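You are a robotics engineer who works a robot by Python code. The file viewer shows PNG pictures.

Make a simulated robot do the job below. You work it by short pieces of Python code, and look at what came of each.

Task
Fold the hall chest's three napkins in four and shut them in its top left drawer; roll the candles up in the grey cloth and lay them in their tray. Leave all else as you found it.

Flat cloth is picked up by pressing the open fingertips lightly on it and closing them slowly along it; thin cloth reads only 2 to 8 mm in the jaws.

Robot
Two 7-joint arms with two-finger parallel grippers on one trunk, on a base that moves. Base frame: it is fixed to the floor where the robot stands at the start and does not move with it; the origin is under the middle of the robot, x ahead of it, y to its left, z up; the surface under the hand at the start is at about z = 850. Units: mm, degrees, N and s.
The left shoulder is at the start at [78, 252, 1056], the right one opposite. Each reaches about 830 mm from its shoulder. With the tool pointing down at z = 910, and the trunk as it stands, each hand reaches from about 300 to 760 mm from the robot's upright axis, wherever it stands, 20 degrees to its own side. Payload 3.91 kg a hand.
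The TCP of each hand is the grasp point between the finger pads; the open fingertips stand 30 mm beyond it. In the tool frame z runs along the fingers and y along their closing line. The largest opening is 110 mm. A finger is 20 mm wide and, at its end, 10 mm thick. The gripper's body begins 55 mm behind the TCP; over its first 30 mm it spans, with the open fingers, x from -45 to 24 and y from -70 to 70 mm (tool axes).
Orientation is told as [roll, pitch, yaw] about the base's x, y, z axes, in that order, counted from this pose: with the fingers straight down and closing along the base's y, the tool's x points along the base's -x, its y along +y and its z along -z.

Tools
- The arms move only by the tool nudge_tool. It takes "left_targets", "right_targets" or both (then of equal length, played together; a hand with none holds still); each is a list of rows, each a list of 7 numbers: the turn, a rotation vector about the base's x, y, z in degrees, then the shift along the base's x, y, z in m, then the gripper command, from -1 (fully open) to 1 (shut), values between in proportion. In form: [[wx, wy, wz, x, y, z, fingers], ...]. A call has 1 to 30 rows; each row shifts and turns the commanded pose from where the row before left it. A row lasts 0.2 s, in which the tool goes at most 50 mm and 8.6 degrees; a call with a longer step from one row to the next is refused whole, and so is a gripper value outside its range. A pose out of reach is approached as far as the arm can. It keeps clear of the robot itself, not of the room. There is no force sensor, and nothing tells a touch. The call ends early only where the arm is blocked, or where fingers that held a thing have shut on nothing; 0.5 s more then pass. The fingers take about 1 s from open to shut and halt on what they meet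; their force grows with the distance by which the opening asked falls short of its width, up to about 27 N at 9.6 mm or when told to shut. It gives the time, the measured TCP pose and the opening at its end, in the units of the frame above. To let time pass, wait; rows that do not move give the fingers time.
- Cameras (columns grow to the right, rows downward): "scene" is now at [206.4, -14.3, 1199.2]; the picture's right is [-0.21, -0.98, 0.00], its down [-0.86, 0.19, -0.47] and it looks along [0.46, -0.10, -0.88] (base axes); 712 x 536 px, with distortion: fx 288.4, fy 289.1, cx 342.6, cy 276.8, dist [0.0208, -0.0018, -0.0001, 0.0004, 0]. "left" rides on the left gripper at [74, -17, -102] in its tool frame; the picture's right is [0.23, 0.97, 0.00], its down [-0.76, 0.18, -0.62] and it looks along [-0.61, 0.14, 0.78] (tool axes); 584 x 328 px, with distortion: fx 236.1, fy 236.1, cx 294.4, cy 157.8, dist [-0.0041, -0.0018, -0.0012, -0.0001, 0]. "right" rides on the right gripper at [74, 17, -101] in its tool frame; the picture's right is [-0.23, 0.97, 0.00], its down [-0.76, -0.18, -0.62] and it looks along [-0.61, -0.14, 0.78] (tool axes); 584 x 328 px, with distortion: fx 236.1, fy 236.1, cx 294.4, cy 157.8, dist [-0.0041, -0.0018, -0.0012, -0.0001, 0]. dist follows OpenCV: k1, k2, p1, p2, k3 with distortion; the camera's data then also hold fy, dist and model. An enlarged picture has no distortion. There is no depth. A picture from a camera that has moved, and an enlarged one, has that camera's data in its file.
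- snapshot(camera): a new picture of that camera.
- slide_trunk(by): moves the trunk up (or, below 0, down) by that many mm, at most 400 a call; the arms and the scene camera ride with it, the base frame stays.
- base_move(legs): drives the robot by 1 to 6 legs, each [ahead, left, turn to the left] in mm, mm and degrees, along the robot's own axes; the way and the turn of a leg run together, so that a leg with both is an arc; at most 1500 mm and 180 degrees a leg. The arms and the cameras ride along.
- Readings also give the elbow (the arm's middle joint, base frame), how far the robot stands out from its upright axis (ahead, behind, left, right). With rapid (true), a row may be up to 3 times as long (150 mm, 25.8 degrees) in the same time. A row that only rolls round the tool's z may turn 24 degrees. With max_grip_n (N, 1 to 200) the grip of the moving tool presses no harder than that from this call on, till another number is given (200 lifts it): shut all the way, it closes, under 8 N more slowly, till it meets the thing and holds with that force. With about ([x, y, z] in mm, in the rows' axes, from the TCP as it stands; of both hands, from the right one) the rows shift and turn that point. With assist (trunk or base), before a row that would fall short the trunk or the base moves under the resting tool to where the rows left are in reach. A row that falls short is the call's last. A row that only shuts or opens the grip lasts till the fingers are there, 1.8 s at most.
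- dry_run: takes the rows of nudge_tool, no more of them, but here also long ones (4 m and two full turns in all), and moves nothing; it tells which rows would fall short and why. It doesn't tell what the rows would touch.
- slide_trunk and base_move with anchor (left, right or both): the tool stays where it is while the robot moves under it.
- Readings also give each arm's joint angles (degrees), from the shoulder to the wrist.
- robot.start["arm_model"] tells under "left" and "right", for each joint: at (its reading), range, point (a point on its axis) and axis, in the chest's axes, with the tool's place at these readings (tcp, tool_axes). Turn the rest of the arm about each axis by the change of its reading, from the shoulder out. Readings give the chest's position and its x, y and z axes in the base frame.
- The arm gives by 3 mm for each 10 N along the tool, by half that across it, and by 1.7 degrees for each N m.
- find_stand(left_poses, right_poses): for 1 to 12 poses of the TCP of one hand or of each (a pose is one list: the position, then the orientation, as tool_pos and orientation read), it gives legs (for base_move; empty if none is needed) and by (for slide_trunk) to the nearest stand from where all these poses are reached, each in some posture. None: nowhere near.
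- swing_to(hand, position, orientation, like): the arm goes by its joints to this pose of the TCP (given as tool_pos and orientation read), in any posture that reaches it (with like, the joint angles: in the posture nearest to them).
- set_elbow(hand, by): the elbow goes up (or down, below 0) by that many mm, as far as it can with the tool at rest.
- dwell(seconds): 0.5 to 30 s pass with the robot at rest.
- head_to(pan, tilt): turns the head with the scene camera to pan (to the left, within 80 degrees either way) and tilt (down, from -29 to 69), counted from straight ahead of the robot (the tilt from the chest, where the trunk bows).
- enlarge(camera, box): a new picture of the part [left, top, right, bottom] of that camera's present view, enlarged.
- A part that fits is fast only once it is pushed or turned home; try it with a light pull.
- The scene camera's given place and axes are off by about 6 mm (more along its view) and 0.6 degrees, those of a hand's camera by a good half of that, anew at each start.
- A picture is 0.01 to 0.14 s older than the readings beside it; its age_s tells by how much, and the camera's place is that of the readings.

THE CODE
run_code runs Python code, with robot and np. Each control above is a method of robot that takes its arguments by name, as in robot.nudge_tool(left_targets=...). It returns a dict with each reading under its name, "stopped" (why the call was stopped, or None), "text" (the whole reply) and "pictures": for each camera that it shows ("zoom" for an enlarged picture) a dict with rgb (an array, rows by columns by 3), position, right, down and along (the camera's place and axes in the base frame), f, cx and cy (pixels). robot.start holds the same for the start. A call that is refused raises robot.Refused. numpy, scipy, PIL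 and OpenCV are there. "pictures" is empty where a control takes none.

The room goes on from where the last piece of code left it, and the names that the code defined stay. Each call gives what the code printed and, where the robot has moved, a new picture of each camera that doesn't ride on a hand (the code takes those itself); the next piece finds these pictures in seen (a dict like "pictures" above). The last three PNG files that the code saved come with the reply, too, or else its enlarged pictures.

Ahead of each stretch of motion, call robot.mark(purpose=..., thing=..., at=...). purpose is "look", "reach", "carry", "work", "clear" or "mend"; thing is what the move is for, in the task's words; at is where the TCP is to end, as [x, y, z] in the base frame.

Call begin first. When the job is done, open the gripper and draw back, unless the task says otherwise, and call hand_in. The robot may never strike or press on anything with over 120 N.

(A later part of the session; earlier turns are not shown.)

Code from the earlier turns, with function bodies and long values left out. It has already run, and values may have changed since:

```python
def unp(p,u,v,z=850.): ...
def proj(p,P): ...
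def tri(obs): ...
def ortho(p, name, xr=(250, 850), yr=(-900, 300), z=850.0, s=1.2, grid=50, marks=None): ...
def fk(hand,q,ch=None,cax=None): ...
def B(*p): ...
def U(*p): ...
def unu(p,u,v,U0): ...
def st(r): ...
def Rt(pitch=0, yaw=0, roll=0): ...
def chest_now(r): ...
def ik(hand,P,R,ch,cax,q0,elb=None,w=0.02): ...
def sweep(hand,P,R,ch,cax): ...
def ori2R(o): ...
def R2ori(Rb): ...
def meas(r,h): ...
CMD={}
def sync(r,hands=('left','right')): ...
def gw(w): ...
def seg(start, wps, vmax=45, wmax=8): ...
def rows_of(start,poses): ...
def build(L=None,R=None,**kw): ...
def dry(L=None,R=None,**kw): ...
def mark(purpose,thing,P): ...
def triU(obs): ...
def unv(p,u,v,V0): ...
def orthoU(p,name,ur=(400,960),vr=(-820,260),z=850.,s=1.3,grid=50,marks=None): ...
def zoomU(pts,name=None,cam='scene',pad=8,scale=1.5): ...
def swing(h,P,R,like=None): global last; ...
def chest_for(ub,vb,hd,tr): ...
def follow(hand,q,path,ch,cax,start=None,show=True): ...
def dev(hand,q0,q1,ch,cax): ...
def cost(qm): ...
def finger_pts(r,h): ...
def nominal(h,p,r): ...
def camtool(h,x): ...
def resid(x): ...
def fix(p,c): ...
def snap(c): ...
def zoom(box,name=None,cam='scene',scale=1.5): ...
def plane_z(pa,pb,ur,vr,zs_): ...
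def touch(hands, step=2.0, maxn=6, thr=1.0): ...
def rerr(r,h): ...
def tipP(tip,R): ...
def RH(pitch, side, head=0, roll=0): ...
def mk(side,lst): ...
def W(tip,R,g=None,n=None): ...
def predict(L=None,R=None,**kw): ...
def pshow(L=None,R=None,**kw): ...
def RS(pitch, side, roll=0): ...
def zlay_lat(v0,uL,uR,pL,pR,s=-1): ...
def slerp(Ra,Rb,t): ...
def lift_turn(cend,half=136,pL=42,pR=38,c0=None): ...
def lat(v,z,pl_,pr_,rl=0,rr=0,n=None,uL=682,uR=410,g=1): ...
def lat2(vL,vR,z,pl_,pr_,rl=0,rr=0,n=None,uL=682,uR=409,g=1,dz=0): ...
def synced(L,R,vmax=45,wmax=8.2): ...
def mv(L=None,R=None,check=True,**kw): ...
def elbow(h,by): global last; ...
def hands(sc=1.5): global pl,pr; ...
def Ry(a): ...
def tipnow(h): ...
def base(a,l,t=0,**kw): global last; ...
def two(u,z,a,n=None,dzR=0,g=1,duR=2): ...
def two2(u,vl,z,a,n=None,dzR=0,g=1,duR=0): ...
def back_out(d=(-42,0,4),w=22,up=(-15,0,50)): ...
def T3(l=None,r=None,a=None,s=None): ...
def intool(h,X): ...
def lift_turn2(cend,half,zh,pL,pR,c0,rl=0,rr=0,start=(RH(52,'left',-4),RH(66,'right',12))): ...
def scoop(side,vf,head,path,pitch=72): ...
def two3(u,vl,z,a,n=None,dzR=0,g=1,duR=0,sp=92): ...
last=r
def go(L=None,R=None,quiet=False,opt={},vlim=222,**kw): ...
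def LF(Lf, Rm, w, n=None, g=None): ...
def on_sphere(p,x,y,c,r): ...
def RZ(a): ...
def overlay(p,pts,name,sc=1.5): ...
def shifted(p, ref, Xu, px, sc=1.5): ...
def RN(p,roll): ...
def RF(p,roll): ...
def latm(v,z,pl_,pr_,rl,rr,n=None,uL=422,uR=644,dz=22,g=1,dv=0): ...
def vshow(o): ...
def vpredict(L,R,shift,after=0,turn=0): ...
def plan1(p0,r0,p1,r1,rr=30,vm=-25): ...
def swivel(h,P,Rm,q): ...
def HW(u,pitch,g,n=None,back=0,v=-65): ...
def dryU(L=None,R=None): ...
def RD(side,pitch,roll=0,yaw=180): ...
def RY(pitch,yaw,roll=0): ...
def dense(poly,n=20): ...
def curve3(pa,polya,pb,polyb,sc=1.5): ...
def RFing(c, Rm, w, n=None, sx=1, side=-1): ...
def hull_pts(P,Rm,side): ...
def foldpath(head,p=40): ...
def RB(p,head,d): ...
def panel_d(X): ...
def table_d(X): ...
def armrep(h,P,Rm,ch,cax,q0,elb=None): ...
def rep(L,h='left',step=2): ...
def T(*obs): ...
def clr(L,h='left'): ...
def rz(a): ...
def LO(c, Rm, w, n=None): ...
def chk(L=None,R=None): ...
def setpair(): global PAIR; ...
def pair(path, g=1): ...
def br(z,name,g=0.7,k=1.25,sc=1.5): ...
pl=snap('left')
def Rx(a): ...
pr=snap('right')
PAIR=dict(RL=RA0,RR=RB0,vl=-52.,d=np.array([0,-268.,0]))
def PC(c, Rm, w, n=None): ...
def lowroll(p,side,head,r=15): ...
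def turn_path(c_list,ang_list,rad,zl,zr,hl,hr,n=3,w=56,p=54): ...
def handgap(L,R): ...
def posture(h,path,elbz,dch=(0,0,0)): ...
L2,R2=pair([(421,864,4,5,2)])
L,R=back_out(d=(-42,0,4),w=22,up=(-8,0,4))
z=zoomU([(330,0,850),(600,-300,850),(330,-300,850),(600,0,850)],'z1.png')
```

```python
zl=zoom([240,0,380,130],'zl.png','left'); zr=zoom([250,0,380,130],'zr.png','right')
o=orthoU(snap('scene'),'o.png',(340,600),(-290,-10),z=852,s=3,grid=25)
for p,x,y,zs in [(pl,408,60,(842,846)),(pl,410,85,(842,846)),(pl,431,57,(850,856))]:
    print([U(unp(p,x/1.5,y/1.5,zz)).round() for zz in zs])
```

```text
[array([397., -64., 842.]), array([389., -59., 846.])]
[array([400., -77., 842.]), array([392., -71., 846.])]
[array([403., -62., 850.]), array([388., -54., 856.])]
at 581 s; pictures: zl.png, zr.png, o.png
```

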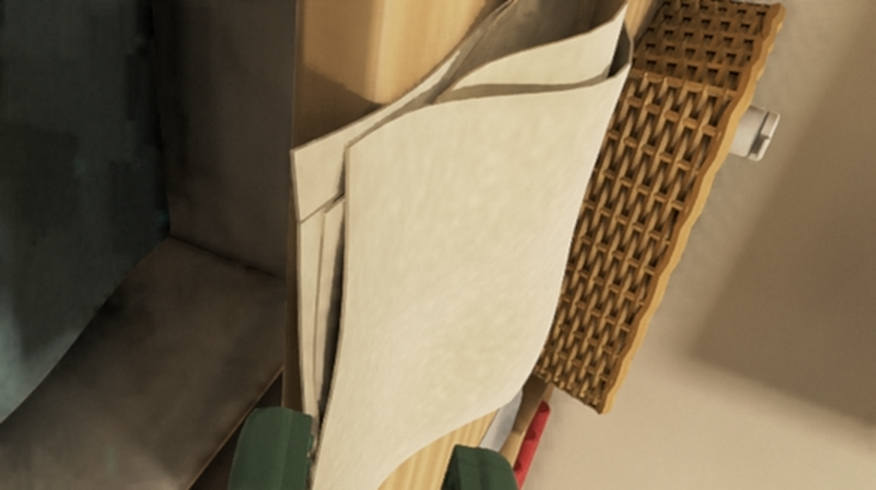

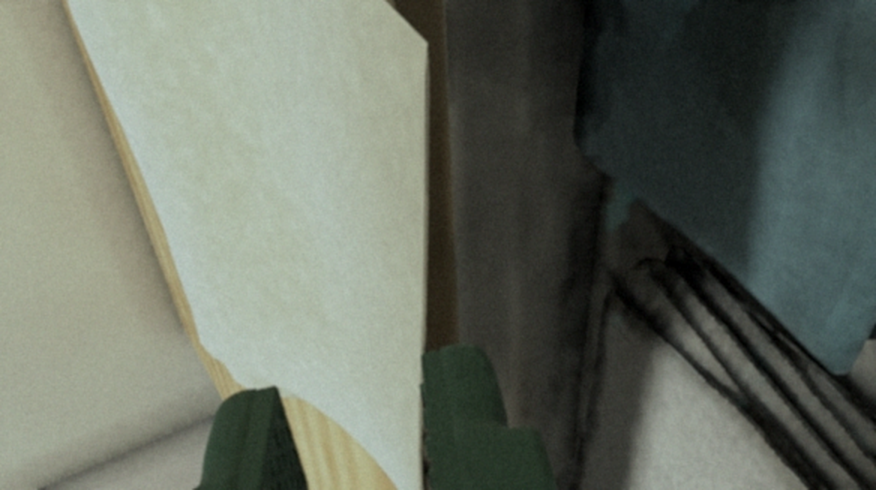

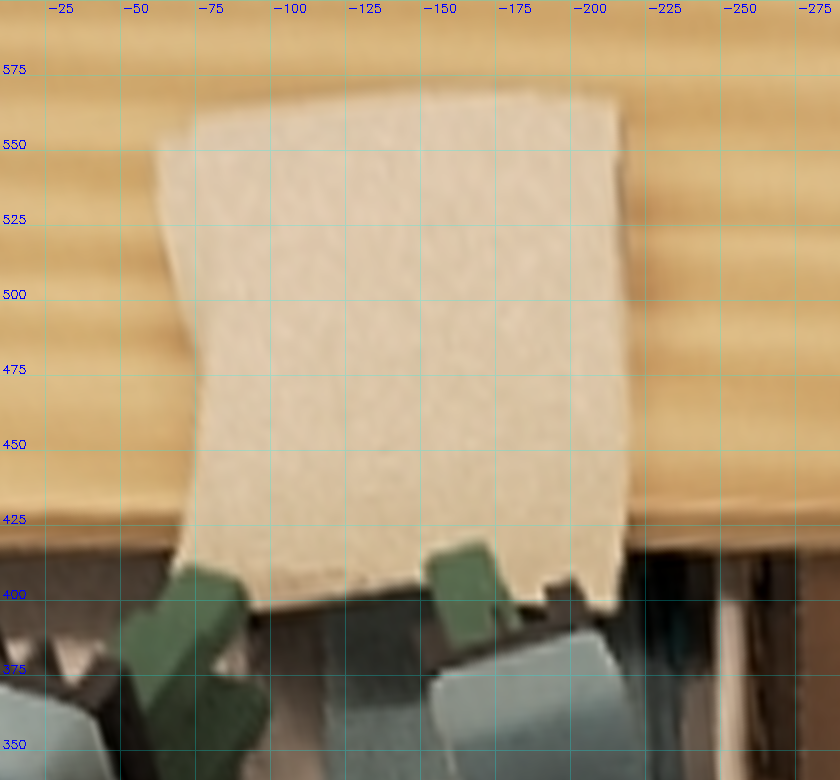

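```python
PS=[(376,852,56,2),(423,850,56,3),(419,852,36,2),(418,854,16,2),(420,855,0,2),(420,855,0,2)]
L=scoop('left',-95,-18,PS)
R=scoop('right',-192,18,[(366,856,56,3)])
chk(L,R)
mark('reach','beige napkin',(393,-90,864))
r=mv(L,R,vlim=244)
hands()
z=zoomU([(330,0,850),(600,-300,850),(330,-300,850),(600,0,850)],'z1.png')
```

```text
Traceback (most recent call last):
  File "code318", line 4, in <module>
    chk(L,R)
    ~~~^^^^^
  File "code237", line 3, in chk
    L_,R_=synced(L,R); o=predict(L_,R_); ps_=build(L_,R_); ch,cax=chest_now(last)
          ~~~~~~^^^^^
  File "code59", line 9, in synced
    w=list(l[i])+[None]*(4-len(l[i])); P=cur[h][0] if w[0] is None else np.array(w[0],float); Rm=cur[h][1] if w[1] is None else w[1]
           ~^^^
IndexError: list index out of range
at 581 s; pictures: none, as the robot has not moved
```

```python
L=scoop('left',-95,-18,PS)
R=scoop('right',-192,18,[(370,856,56,p[3]) for p in PS])
chk(L,R); print(handgap(L,R))
r=mv(L,R,vlim=244)
hands()
z=zoomU([(330,0,850),(600,-300,850),(330,-300,850),(600,0,850)],'z1.png')
```

```text
left err 0.0 fore-panel 108 wrist-table/panel [160.  82.] hull panel 27.0 table 93.0 low v None | elbow v 201.0 230.0 end [  48.  204. 1018.] q2 47.0 q4 118.0 q6 -44.0 -38.0 q7 -0.0 3.0
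right err 0.0 fore-panel 117 wrist-table/panel [212.  85.] hull panel 24.0 table 145.0 low v None | elbow v -566.0 -554.0 end [ 168. -566. 1010.] q2 10.0 q4 97.0 q6 -73.0 -73.0 q7 6.0 8.0
[53. 72. 69. 68. 70. 70. 69. 69. 69. 69. 69. 69. 69.]
left t 583.2 at [394.8 -90.2 866.3] err [ 2.  -0.8  2. ] rot err [-0.4 -0.7  0. ] w 3.8 elbow [  46.  202. 1014.] q [ 50.  48. -71. 106. -32. -38.   0.]
right t 583.2 at [ 343.4 -214.1  865. ] err [ 0.6 -0.3 -0.3] rot err [-0.2  0.  -0. ] w 55.6 elbow [ 170. -566. 1012.] q [  71.   11. -103.   96.  -24.  -73.    8.]
at 583 s; pictures: scene, l0.png, r0.png, z1.png
```

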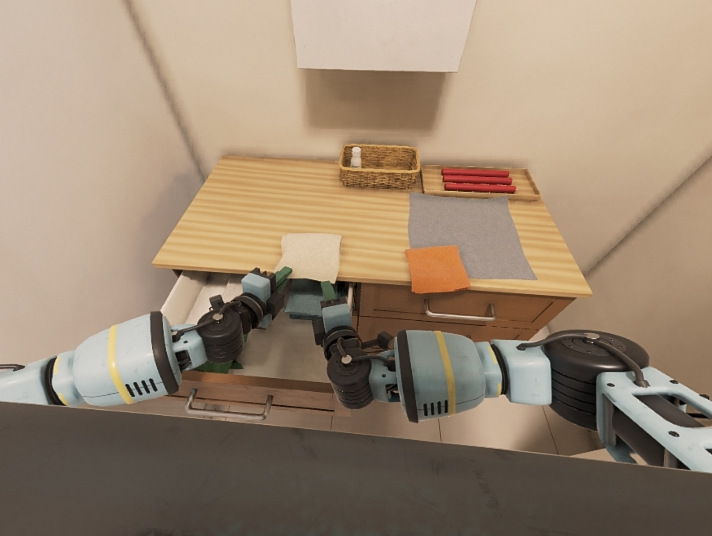

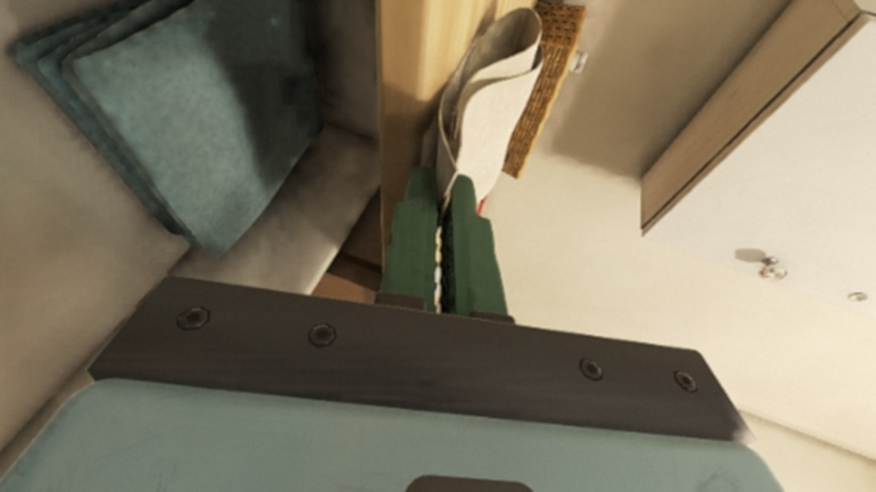

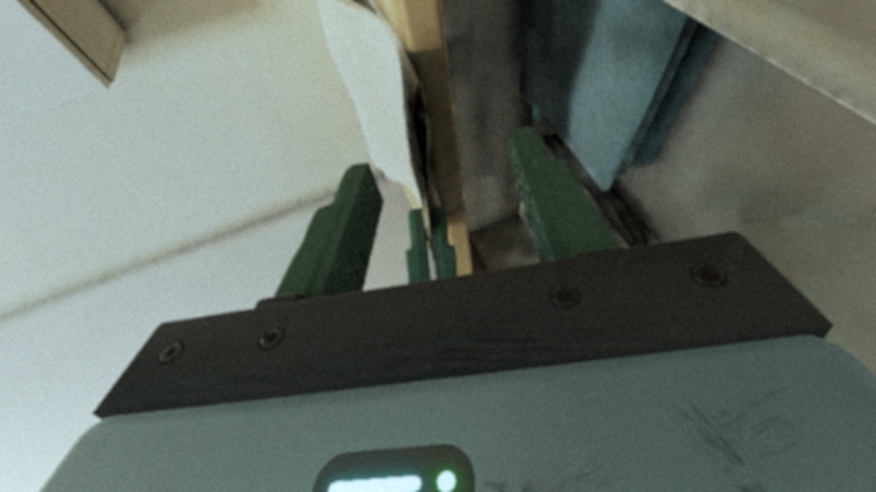

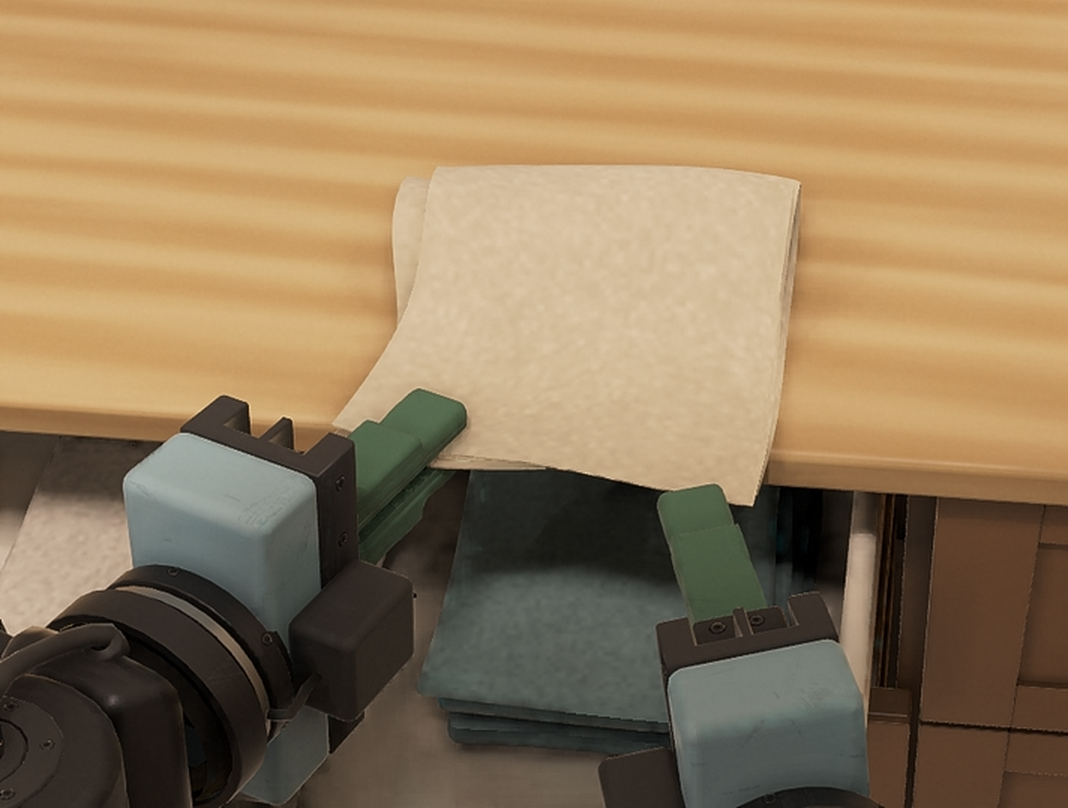

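```python
mark('carry','beige napkin',(376,-80,864))
r=mv([(CMD['left']['P']+[-17,9,-2],None,None,3)],None,vlim=244)
zr=zoom([230,0,380,150],'zr.png','right')
z=zoomU([(330,0,850),(600,-300,850),(330,-300,850),(600,0,850)],'z1.png')
o=orthoU(snap('scene'),'o.png',(340,600),(-290,-10),z=852,s=3,grid=25)
```

```text
left t 584.2 at [378.4 -82.3 865.8] err [ 2.6 -1.9  3.5] rot err [-0.6 -0.9  0. ] w 3.8 elbow [  33.  212. 1016.] q [ 48.  50. -70. 109. -34. -38.   2.]
at 584 s; pictures: scene, zr.png, z1.png, o.png
```

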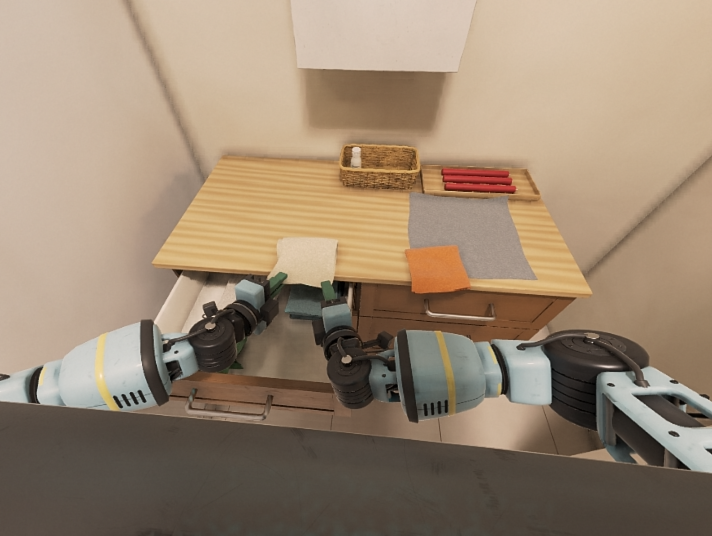

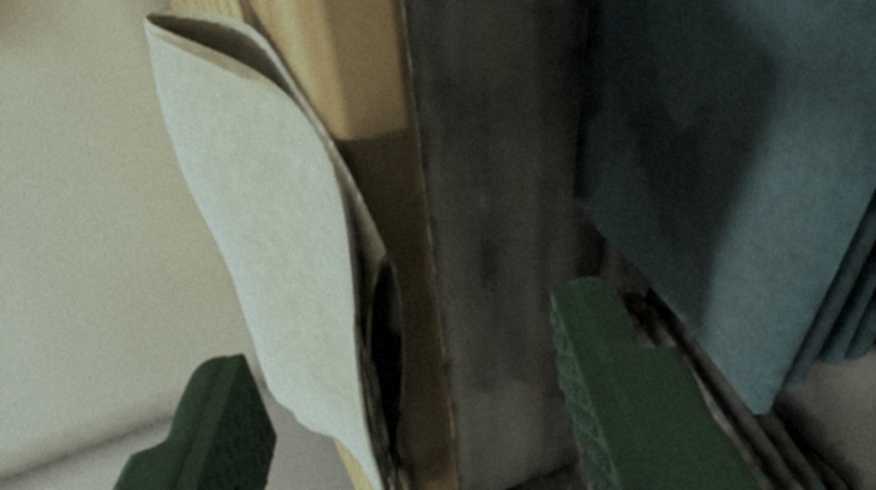

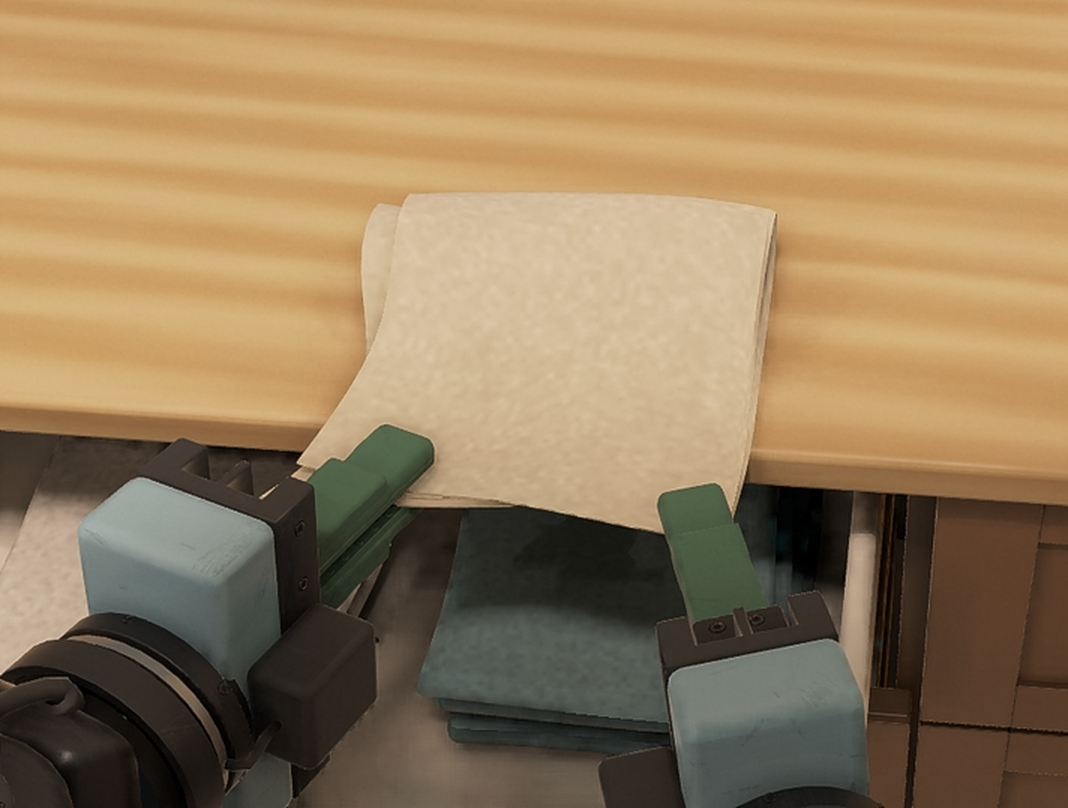

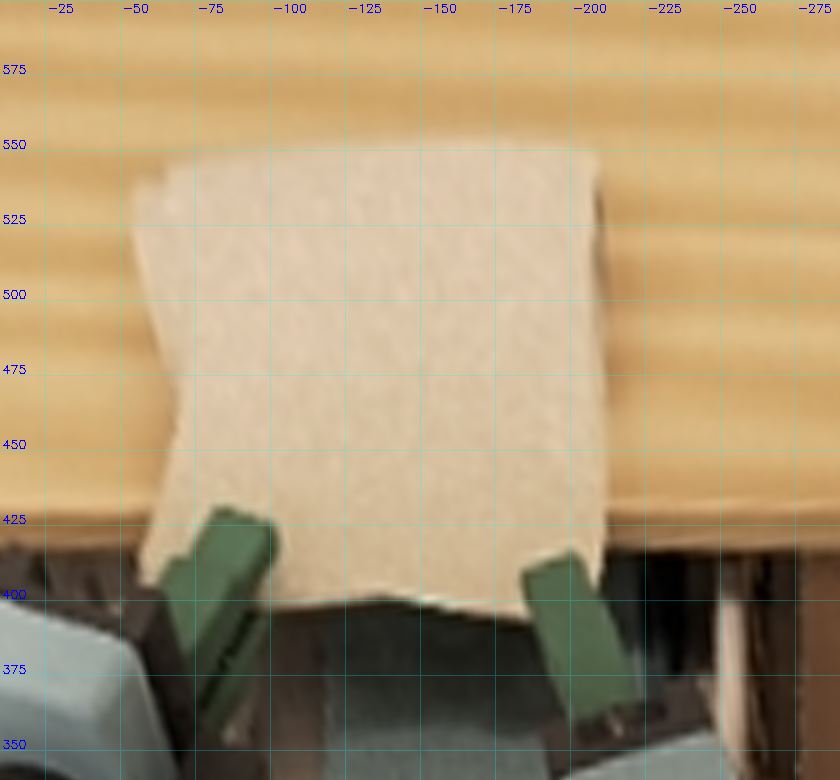

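```python
PSr=[(385,852,56,1),(425,850,56,3),(422,851,36,2),(421,853,16,2),(421,854,0,2),(421,854,0,2)]
R=scoop('right',-186,18,PSr)
chk(None,R)
mark('reach','beige napkin',(394,-191,863))
r=mv(None,R)
hands()
z=zoomU([(330,0,850),(600,-300,850),(330,-300,850),(600,0,850)],'z1.png')
print(tipnow('left'),tipnow('right'))
```

```text
right err 0.0 fore-panel 110 wrist-table/panel [158.  86.] hull panel 39.0 table 91.0 low v None | elbow v -553.0 -533.0 end [ 179. -536. 1022.] q2 6.0 q4 92.0 q6 -71.0 -64.0 q7 9.0 10.0
right t 587.1 at [ 395.4 -190.8  863.5] err [1.5 0.5 0.2] rot err [ 0.2 -0.5 -0.1] w 3.8 elbow [ 178. -535. 1021.] q [  73.    6. -101.   84.  -22.  -65.   10.]
[403.         -89.24919696 853.        ] [ 421.         -182.42588334  854.        ]
at 587 s; pictures: scene, l0.png, r0.png, z1.png
```

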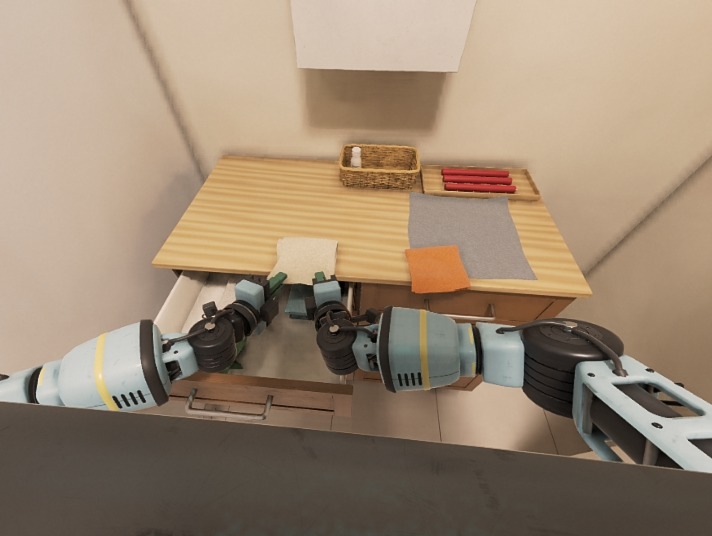

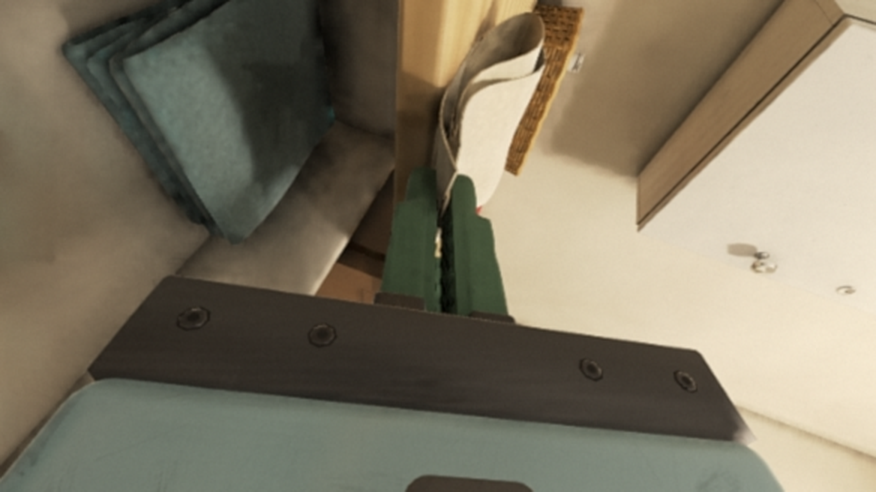

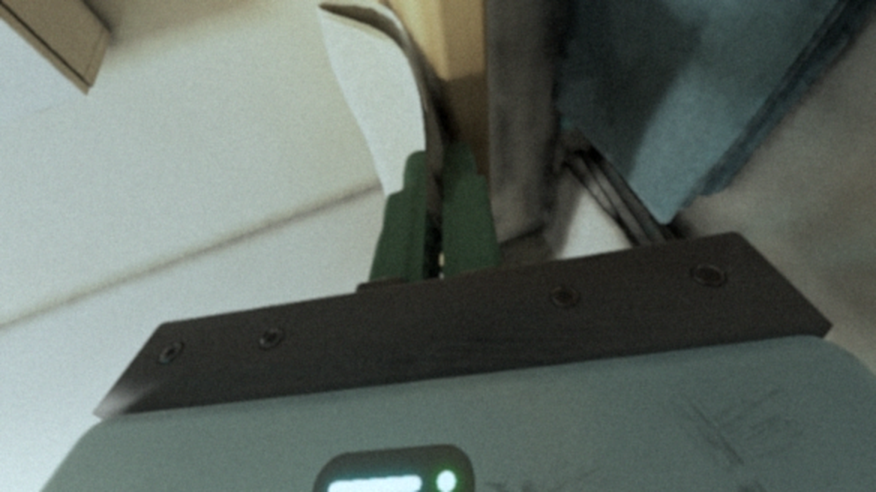

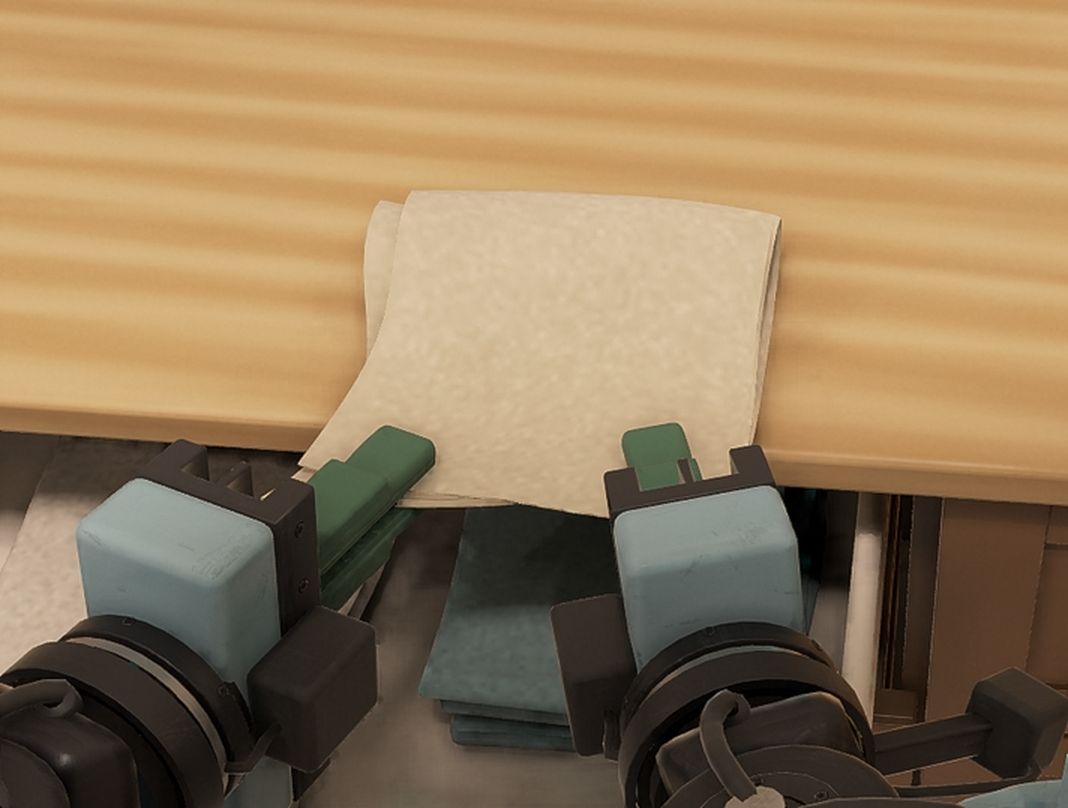

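```python
setpair(); print(PAIR['vl'],PAIR['d'])
def vchk(L,R,shift,after,turn=0):
    o=vpredict(L,R,shift,after,turn); ch,cax=chest_now(last); c0=U([*last['robot x, y, heading'][:2],0]); Rz=RZ(turn)
    L_,R_=synced(L,R); ps_=build(L_,R_); n0=sum(w[3] for w in (L_ or R_)[:after]); s=''
    for h in o:
        fo=[];wt=[]
        for i,q in enumerate(o[h]['Q']):
            if i<n0: continue
            pts,_=fk(h,q,c0+Rz@(ch-c0)+np.array(shift),cax@Rz.T); fa=np.array([pts[3]+(pts[5]-pts[3])*t for t in np.linspace(0.1,0.85,12)]); fo.append(panel_d(fa).min()); wt.append((table_d(pts[5:7]).min(),panel_d(pts[5:7]).min()))
        Q=o[h]['Q'];E=o[h]['E'];wt=np.array(wt)
        s+=' | %s err %.0f fore %.0f wr %s Ev %.0f..%.0f Ez %.0f q2 %.0f q4 %.0f..%.0f q6 %.0f q7 %.0f..%.0f'%(h[0],o[h]['err'],min(fo),wt.min(0).round(),E[:,1].min(),E[:,1].max(),E[-1,2],Q[:,1].min(),Q[:,3].min(),Q[:,3].max(),Q[:,5].min(),Q[:,6].min(),Q[:,6].max())
    print(shift,s)
path=[(410,900,15,0,3),(400,960,45,0,4),(310,920,66,0,5),(235,835,72,0,4),(228,808,72,0,2),(290,750,68,0,4),(350,694,62,0,4)]
L,R=pair(path)
for sh in [(0,0,0),(-60,0,0),(-120,0,0),(-60,-50,0),(-120,0,-80),(-120,-40,-80),(-160,0,-120),(-60,-40,-100)]:
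    vchk(L,R,sh,3)
L_,R_=synced(L,R); ps_=build(L_,R_)
for h in ps_:
    H=np.concatenate([hull_pts(P,Rm,h) for P,Rm,g in ps_[h][8:]]); low=H[H[:,2]<780]; print(h,panel_d(H).min(),table_d(H).min(),low.min(0).round(),low.max(0).round())
```

```text
-89.24919696232907 [ 18.         -93.17668638   1.        ]
(0, 0, 0)  | l err 0 fore 130 wr [100. 115.] Ev 166..236 Ez 1043 q2 40 q4 84..120 q6 -72 q7 -51..-5 | r err 0 fore 127 wr [ 91. 111.] Ev -550..-480 Ez 1007 q2 -3 q4 51..95 q6 -80 q7 -38..5
(-60, 0, 0)  | l err 0 fore 126 wr [100. 115.] Ev 127..225 Ez 1042 q2 32 q4 67..114 q6 -72 q7 -64..-6 | r err 3 fore 121 wr [ 93. 111.] Ev -545..-387 Ez 1043 q2 -20 q4 12..88 q6 -77 q7 -67..5
(-120, 0, 0)  | l err 0 fore 123 wr [100. 115.] Ev 65..220 Ez 1041 q2 21 q4 43..112 q6 -73 q7 -81..-6 | r err 41 fore 106 wr [130.  97.] Ev -541..-387 Ez 1050 q2 -20 q4 11..86 q6 -74 q7 -71..5
(-60, -50, 0)  | l err 0 fore 127 wr [100. 115.] Ev 101..220 Ez 1050 q2 37 q4 67..114 q6 -71 q7 -71..-5 | r err 24 fore 115 wr [112. 111.] Ev -545..-437 Ez 1040 q2 -20 q4 19..87 q6 -77 q7 -56..5
(-120, 0, -80)  | l err 0 fore 112 wr [100. 115.] Ev 112..224 Ez 996 q2 29 q4 62..114 q6 -82 q7 -68..-7 | r err 12 fore 105 wr [103. 111.] Ev -544..-387 Ez 1006 q2 -20 q4 11..88 q6 -82 q7 -69..5
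(-120, -40, -80)  | l err 0 fore 112 wr [100. 115.] Ev 91..220 Ez 1001 q2 33 q4 61..114 q6 -81 q7 -74..-6 | r err 27 fore 102 wr [117. 109.] Ev -544..-427 Ez 1004 q2 -20 q4 17..87 q6 -82 q7 -61..5
(-160, 0, -120)  | l err 0 fore 104 wr [100. 115.] Ev 85..223 Ez 976 q2 24 q4 51..113 q6 -86 q7 -75..-7 | r err 27 fore 93 wr [119. 106.] Ev -543..-387 Ez 988 q2 -20 q4 11..87 q6 -84 q7 -70..4
(-60, -40, -100)  | l err 0 fore 113 wr [100. 115.] Ev 144..225 Ez 992 q2 44 q4 83..117 q6 -83 q7 -60..-6 | r err 0 fore 112 wr [ 91. 111.] Ev -548..-470 Ez 962 q2 -12 q4 40..89 q6 -87 q7 -45..5
left 9.341874214982218 20.85665920019511 [257. -80. 754.] [270. -35. 770.]
right 7.911127160559779 11.523223477190129 [ 252. -315.  739.] [ 420. -163.  780.]
at 587 s; pictures: none, as the robot has not moved
```

```python
def pair2(path,g=1):
    # rows: (u,z,a,b,dv,n[,g]); a = hand turn, b = direction of the cloth from the tips (0 ahead, 90 down, 180 back)
    L=[];R=[]
    for p in path:
        u,z,a,b,dv,n=p[:6]; gg=p[6] if len(p)>6 else g
        t=np.array([u,PAIR['vl']+dv,z]); L.append(W(t,Ry(a)@PAIR['RL'],gg,n)); R.append(W(t+Ry(b)@PAIR['d'],Ry(a)@PAIR['RR'],gg,n))
    return L,R
p1=[(412,905,16,20,-2,3),(405,965,45,55,-5,4),(340,945,66,80,-8,4),(262,870,72,90,-8,4),(236,838,72,90,-8,2)]
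p2=[(232,810,72,95,-8,2),(292,752,72,135,-8,4),(352,696,64,165,-8,4)]
L,R=pair2(p1+p2); chk(L,R); print(handgap(L,R).min())
L,R=pair2(p1)
mark('carry','beige napkin',(352,-140,722))
r=mv(L,R,vlim=244)
z=zoomU([(200,30,850),(450,-300,850),(200,-300,680),(450,30,680)],'z1.png')
hands()
```

```text
left err 0.0 fore-panel 137 wrist-table/panel [ 93. 126.] hull panel 17.0 table 14.0 low v (np.float64(-88.0), np.float64(-43.0), np.float64(759.0)) | elbow v 158.0 231.0 end [ 125.  158. 1042.] q2 38.0 q4 120.0 q6 -75.0 -41.0 q7 -52.0 -6.0
right err 0.0 fore-panel 126 wrist-table/panel [110. 108.] hull panel 0.0 table 31.0 low v (np.float64(-245.0), np.float64(-199.0), np.float64(753.0)) | elbow v -559.0 -507.0 end [ 166. -507. 1006.] q2 1.0 q4 97.0 q6 -80.0 -54.0 q7 -32.0 5.0
46.0
left t 590.9 at [236.6 -90.1 866.6] err [ 0.2 -1.7 -0.1] rot err [ 0.   0.2 -0. ] w 3.8 elbow [  96.  231. 1114.] q [ 79.  55. -88. 120.  74. -65. -32.]
right t 590.9 at [ 238.8 -198.2  849.6] err [1.4 1.1 0.9] rot err [ 0.4  0.  -0.2] w 3.5 elbow [ 188. -559. 1038.] q [ 75.  10. -86.  97.  60. -74. -11.]
at 591 s; pictures: scene, z1.png, l0.png, r0.png
```

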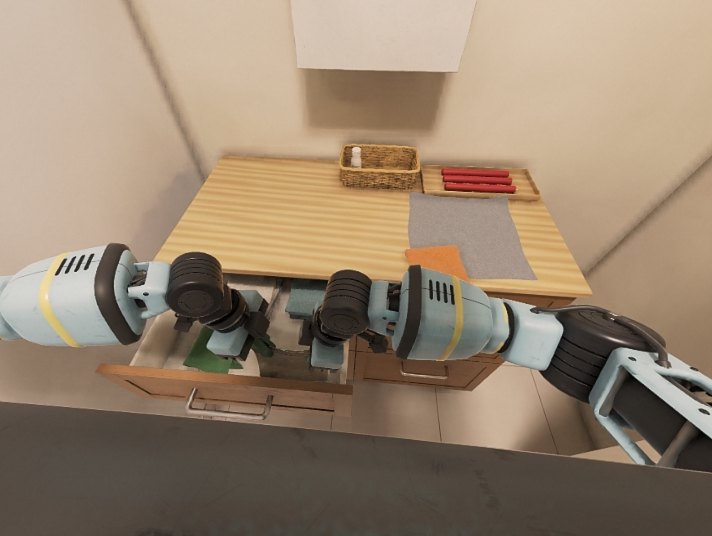

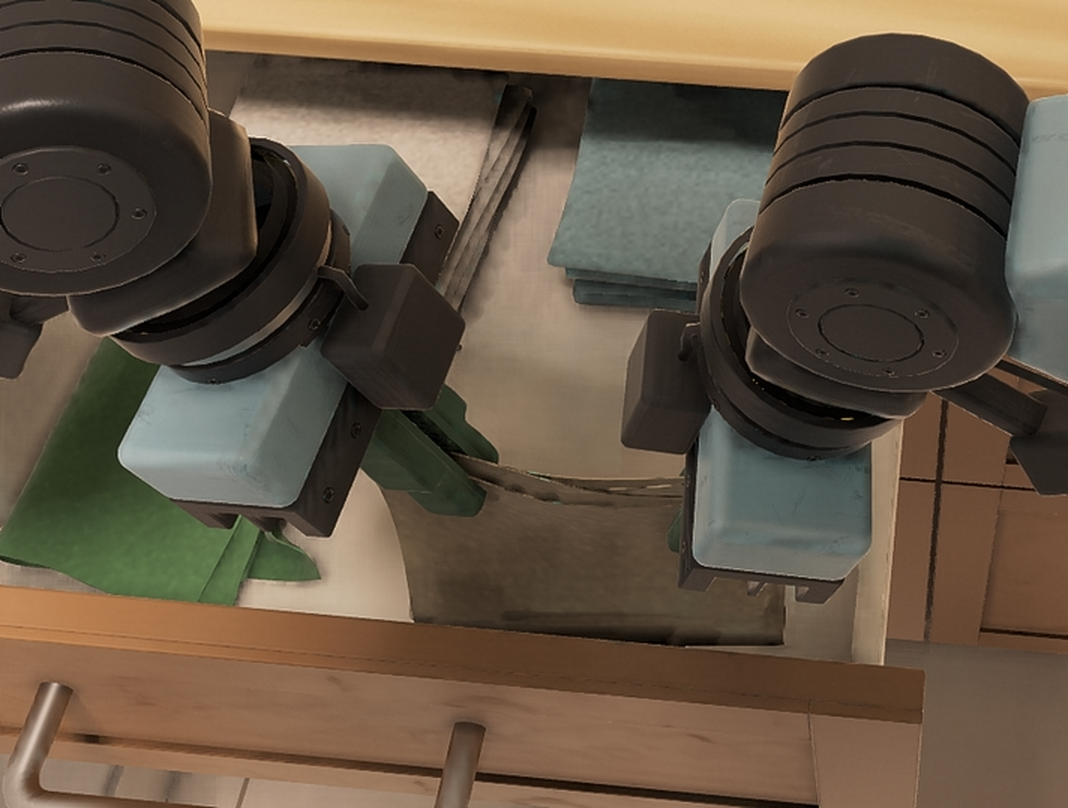

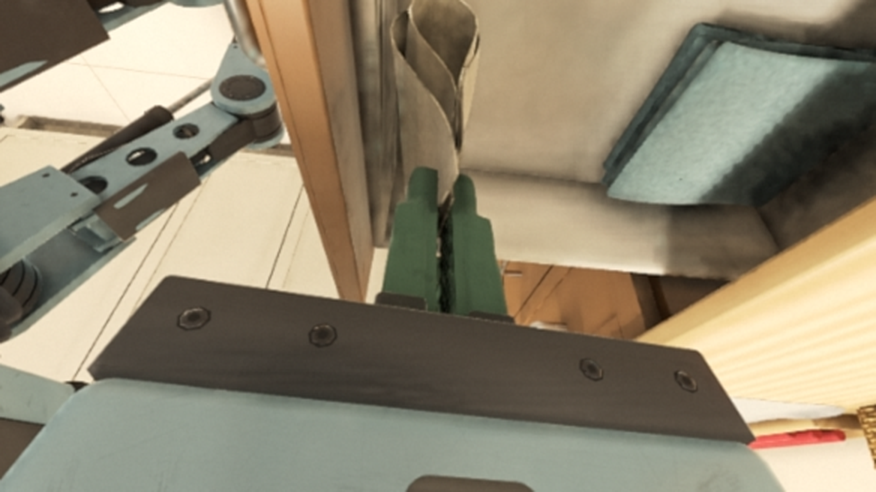

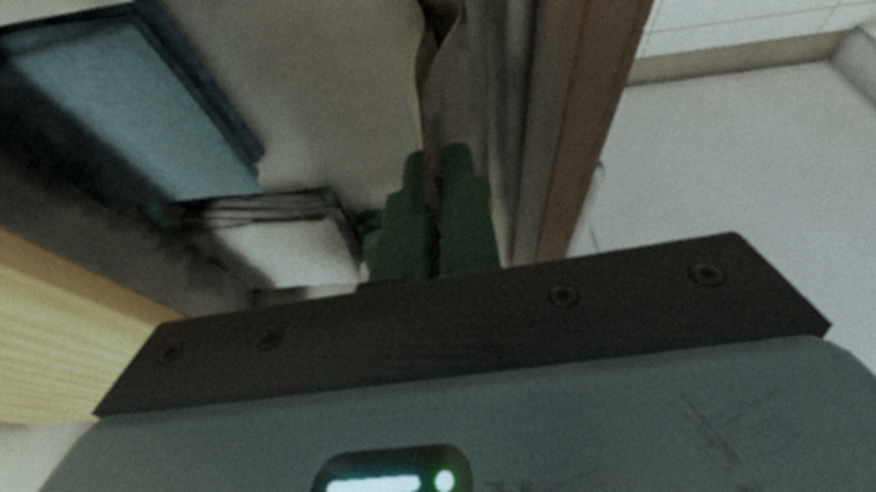

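```python
p2=[(238,812,72,95,-8,2),(272,785,76,115,-8,2),(308,750,76,135,-8,2),(336,718,72,150,-8,2),(356,697,65,165,-8,2)]
L,R=pair2(p2); chk(L,R)
L_,R_=synced(L,R); ps_=build(L_,R_)
for h in ps_: print(h,[(int(panel_d(hull_pts(P,Rm,h)).min()),int(table_d(hull_pts(P,Rm,h)).min())) for P,Rm,g in ps_[h]])
```

```text
left err 0.0 fore-panel 144 wrist-table/panel [ 86. 142.] hull panel 34.0 table 8.0 low v (np.float64(-88.0), np.float64(-43.0), np.float64(761.0)) | elbow v 154.0 229.0 end [ 133.  154. 1048.] q2 37.0 q4 118.0 q6 -63.0 -48.0 q7 -54.0 -32.0
right err 0.0 fore-panel 132 wrist-table/panel [103. 124.] hull panel 18.0 table 25.0 low v (np.float64(-245.0), np.float64(-199.0), np.float64(756.0)) | elbow v -558.0 -503.0 end [ 168. -503. 1009.] q2 1.0 q4 96.0 q6 -73.0 -54.0 q7 -36.0 -12.0
left [(73, 123), (60, 118), (48, 94), (38, 72), (33, 54), (44, 35), (52, 23), (63, 13), (66, 10), (68, 8)]
right [(55, 117), (42, 114), (31, 95), (21, 79), (18, 62), (29, 45), (38, 36), (48, 28), (49, 26), (51, 25)]
at 591 s; pictures: none, as the robot has not moved
```

```python
p2=[(238,812,72,95,-8,2),(272,785,76,115,-8,3),(308,750,75,135,-8,3)]
L,R=pair2(p2); r=mv(L,R,vlim=244)
z=zoomU([(200,30,850),(450,-300,850),(200,-300,680),(450,30,680)],'z1.png')
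hands()
```

```text
left t 593.3 at [309.  -90.  778.7] err [-0.9 -1.6  0.1] rot err [-0.1  0.9 -0.6] w 3.8 elbow [ 132.  178. 1076.] q [ 76.  42. -90.  91.  81. -60. -49.]
right t 593.3 at [ 301.3 -199.6  765.5] err [ 3.4 -0.4  0.3] rot err [ 0.1 -0.3 -0.7] w 4.5 elbow [ 177. -524. 1018.] q [ 71.   4. -85.  71.  65. -65. -30.]
at 593 s; pictures: scene, z1.png, l0.png, r0.png
```

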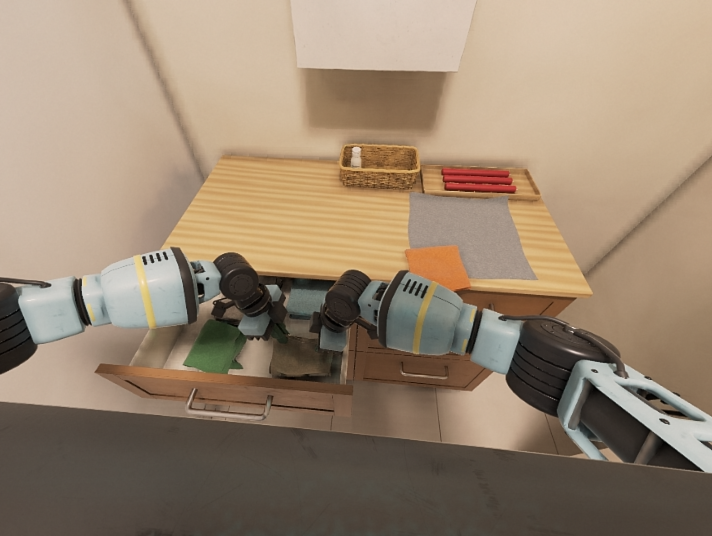

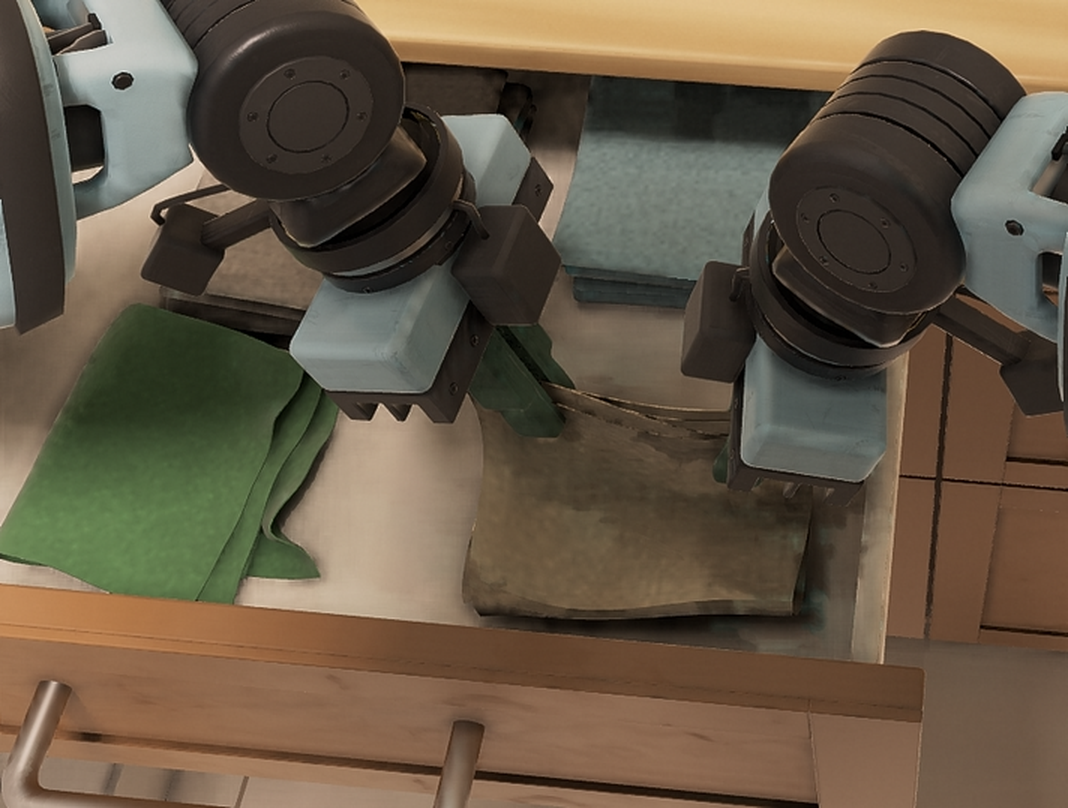

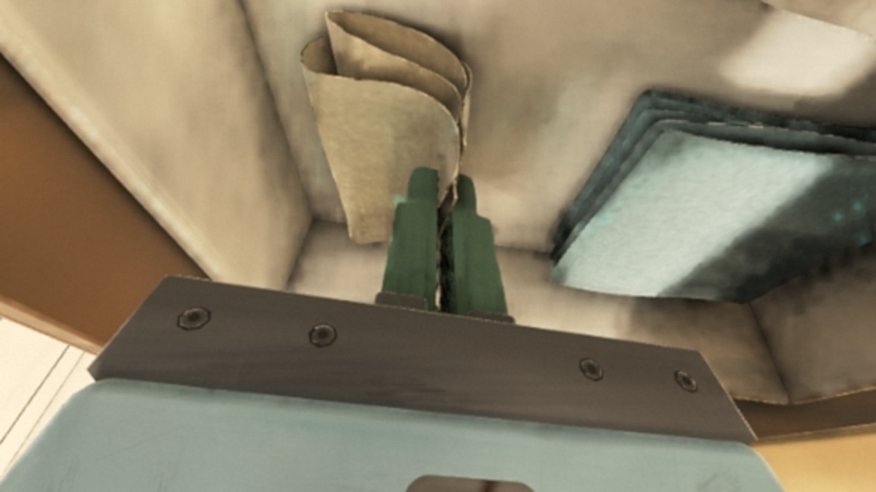

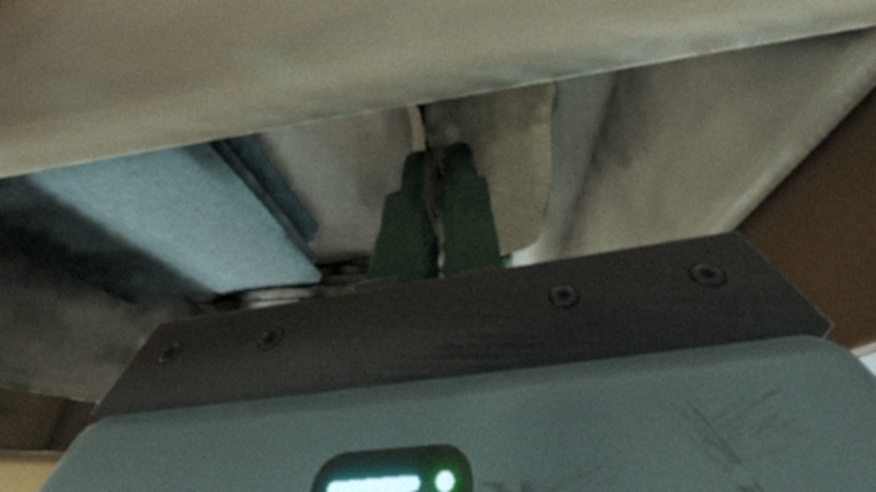

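```python
for px in [(480,615),(790,612),(575,300),(690,305)]:
    print(px,[U(unp(z,px[0]/1.5,px[1]/1.5,zz)).round() for zz in (678,690,700)])
print(T((z,480,615),(pl,302,48)),T((z,795,612),(pl,355,240)))
for x,y in [(325,12),(302,48),(355,240),(640,92),(550,255)]: print([U(unp(pl,x/1.5,y/1.5,zz)).round() for zz in (678,690,700)])
print(tipnow('left'),tipnow('right'))
```

```text
(480, 615) [array([244., -77., 678.]), array([240., -81., 690.]), array([237., -83., 700.])]
(790, 612) [array([ 257., -214.,  678.]), array([ 253., -215.,  690.]), array([ 250., -216.,  700.])]
(575, 300) [array([405., -87., 678.]), array([398., -90., 690.]), array([392., -93., 700.])]
(690, 305) [array([ 407., -146.,  678.]), array([ 400., -148.,  690.]), array([ 395., -150.,  700.])]
(array([236.3, -81.2, 696.4]), array([1.9, 1.9])) (array([ 248.2, -218.8,  706.8]), array([0.7, 0.7]))
[array([241., -71., 678.]), array([246., -66., 690.]), array([250., -61., 700.])]
[array([226., -91., 678.]), array([232., -84., 690.]), array([237., -78., 700.])]
[array([ 237., -266.,  678.]), array([ 242., -247.,  690.]), array([ 246., -230.,  700.])]
[array([399., -84., 678.]), array([393., -77., 690.]), array([387., -71., 700.])]
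[array([ 410., -240.,  678.]), array([ 403., -223.,  690.]), array([ 397., -208.,  700.])]
[308.         -97.24919696 750.        ] [ 295.97918472 -190.42588334  736.56497116]
at 593 s; pictures: none, as the robot has not moved
```

```python
PAIR['d']=np.array([18,-89.5,1.])
p3=[(330,727,71,105,-9,3),(346,707,66,85,-9,3)]
L,R=pair2(p3); chk(L,R)
r=mv(L,R,vlim=244)
z=zoomU([(200,30,850),(450,-300,850),(200,-300,680),(450,30,680)],'z1.png')
hands()
```

```text
left err 0.0 fore-panel 148 wrist-table/panel [ 94. 138.] hull panel 46.0 table 16.0 low v (np.float64(-44.0), np.float64(-44.0), np.float64(773.0)) | elbow v 162.0 176.0 end [ 133.  162. 1055.] q2 39.0 q4 90.0 q6 -58.0 -50.0 q7 -51.0 -49.0
right err 0.0 fore-panel 139 wrist-table/panel [ 90. 128.] hull panel 36.0 table 13.0 low v (np.float64(-242.0), np.float64(-197.0), np.float64(755.0)) | elbow v -518.0 -491.0 end [ 169. -491. 1011.] q2 -1.0 q4 68.0 q6 -64.0 -54.0 q7 -38.0 -32.0
left t 595.0 at [344.  -88.4 741.5] err [0.6 1.  5.9] rot err [-0.4  0.  -0.2] w 5.6 elbow [ 132.  163. 1056.] q [ 72.  39. -89.  84.  74. -50. -52.]
right t 595.0 at [ 345.1 -191.8  728.4] err [-0.9  4.7 10.7] rot err [ 1.6 -0.1 -0. ] w 3.8 elbow [ 169. -494. 1011.] q [ 69.  -1. -86.  56.  61. -55. -38.]
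at 595 s; pictures: scene, z1.png, l0.png, r0.png
```

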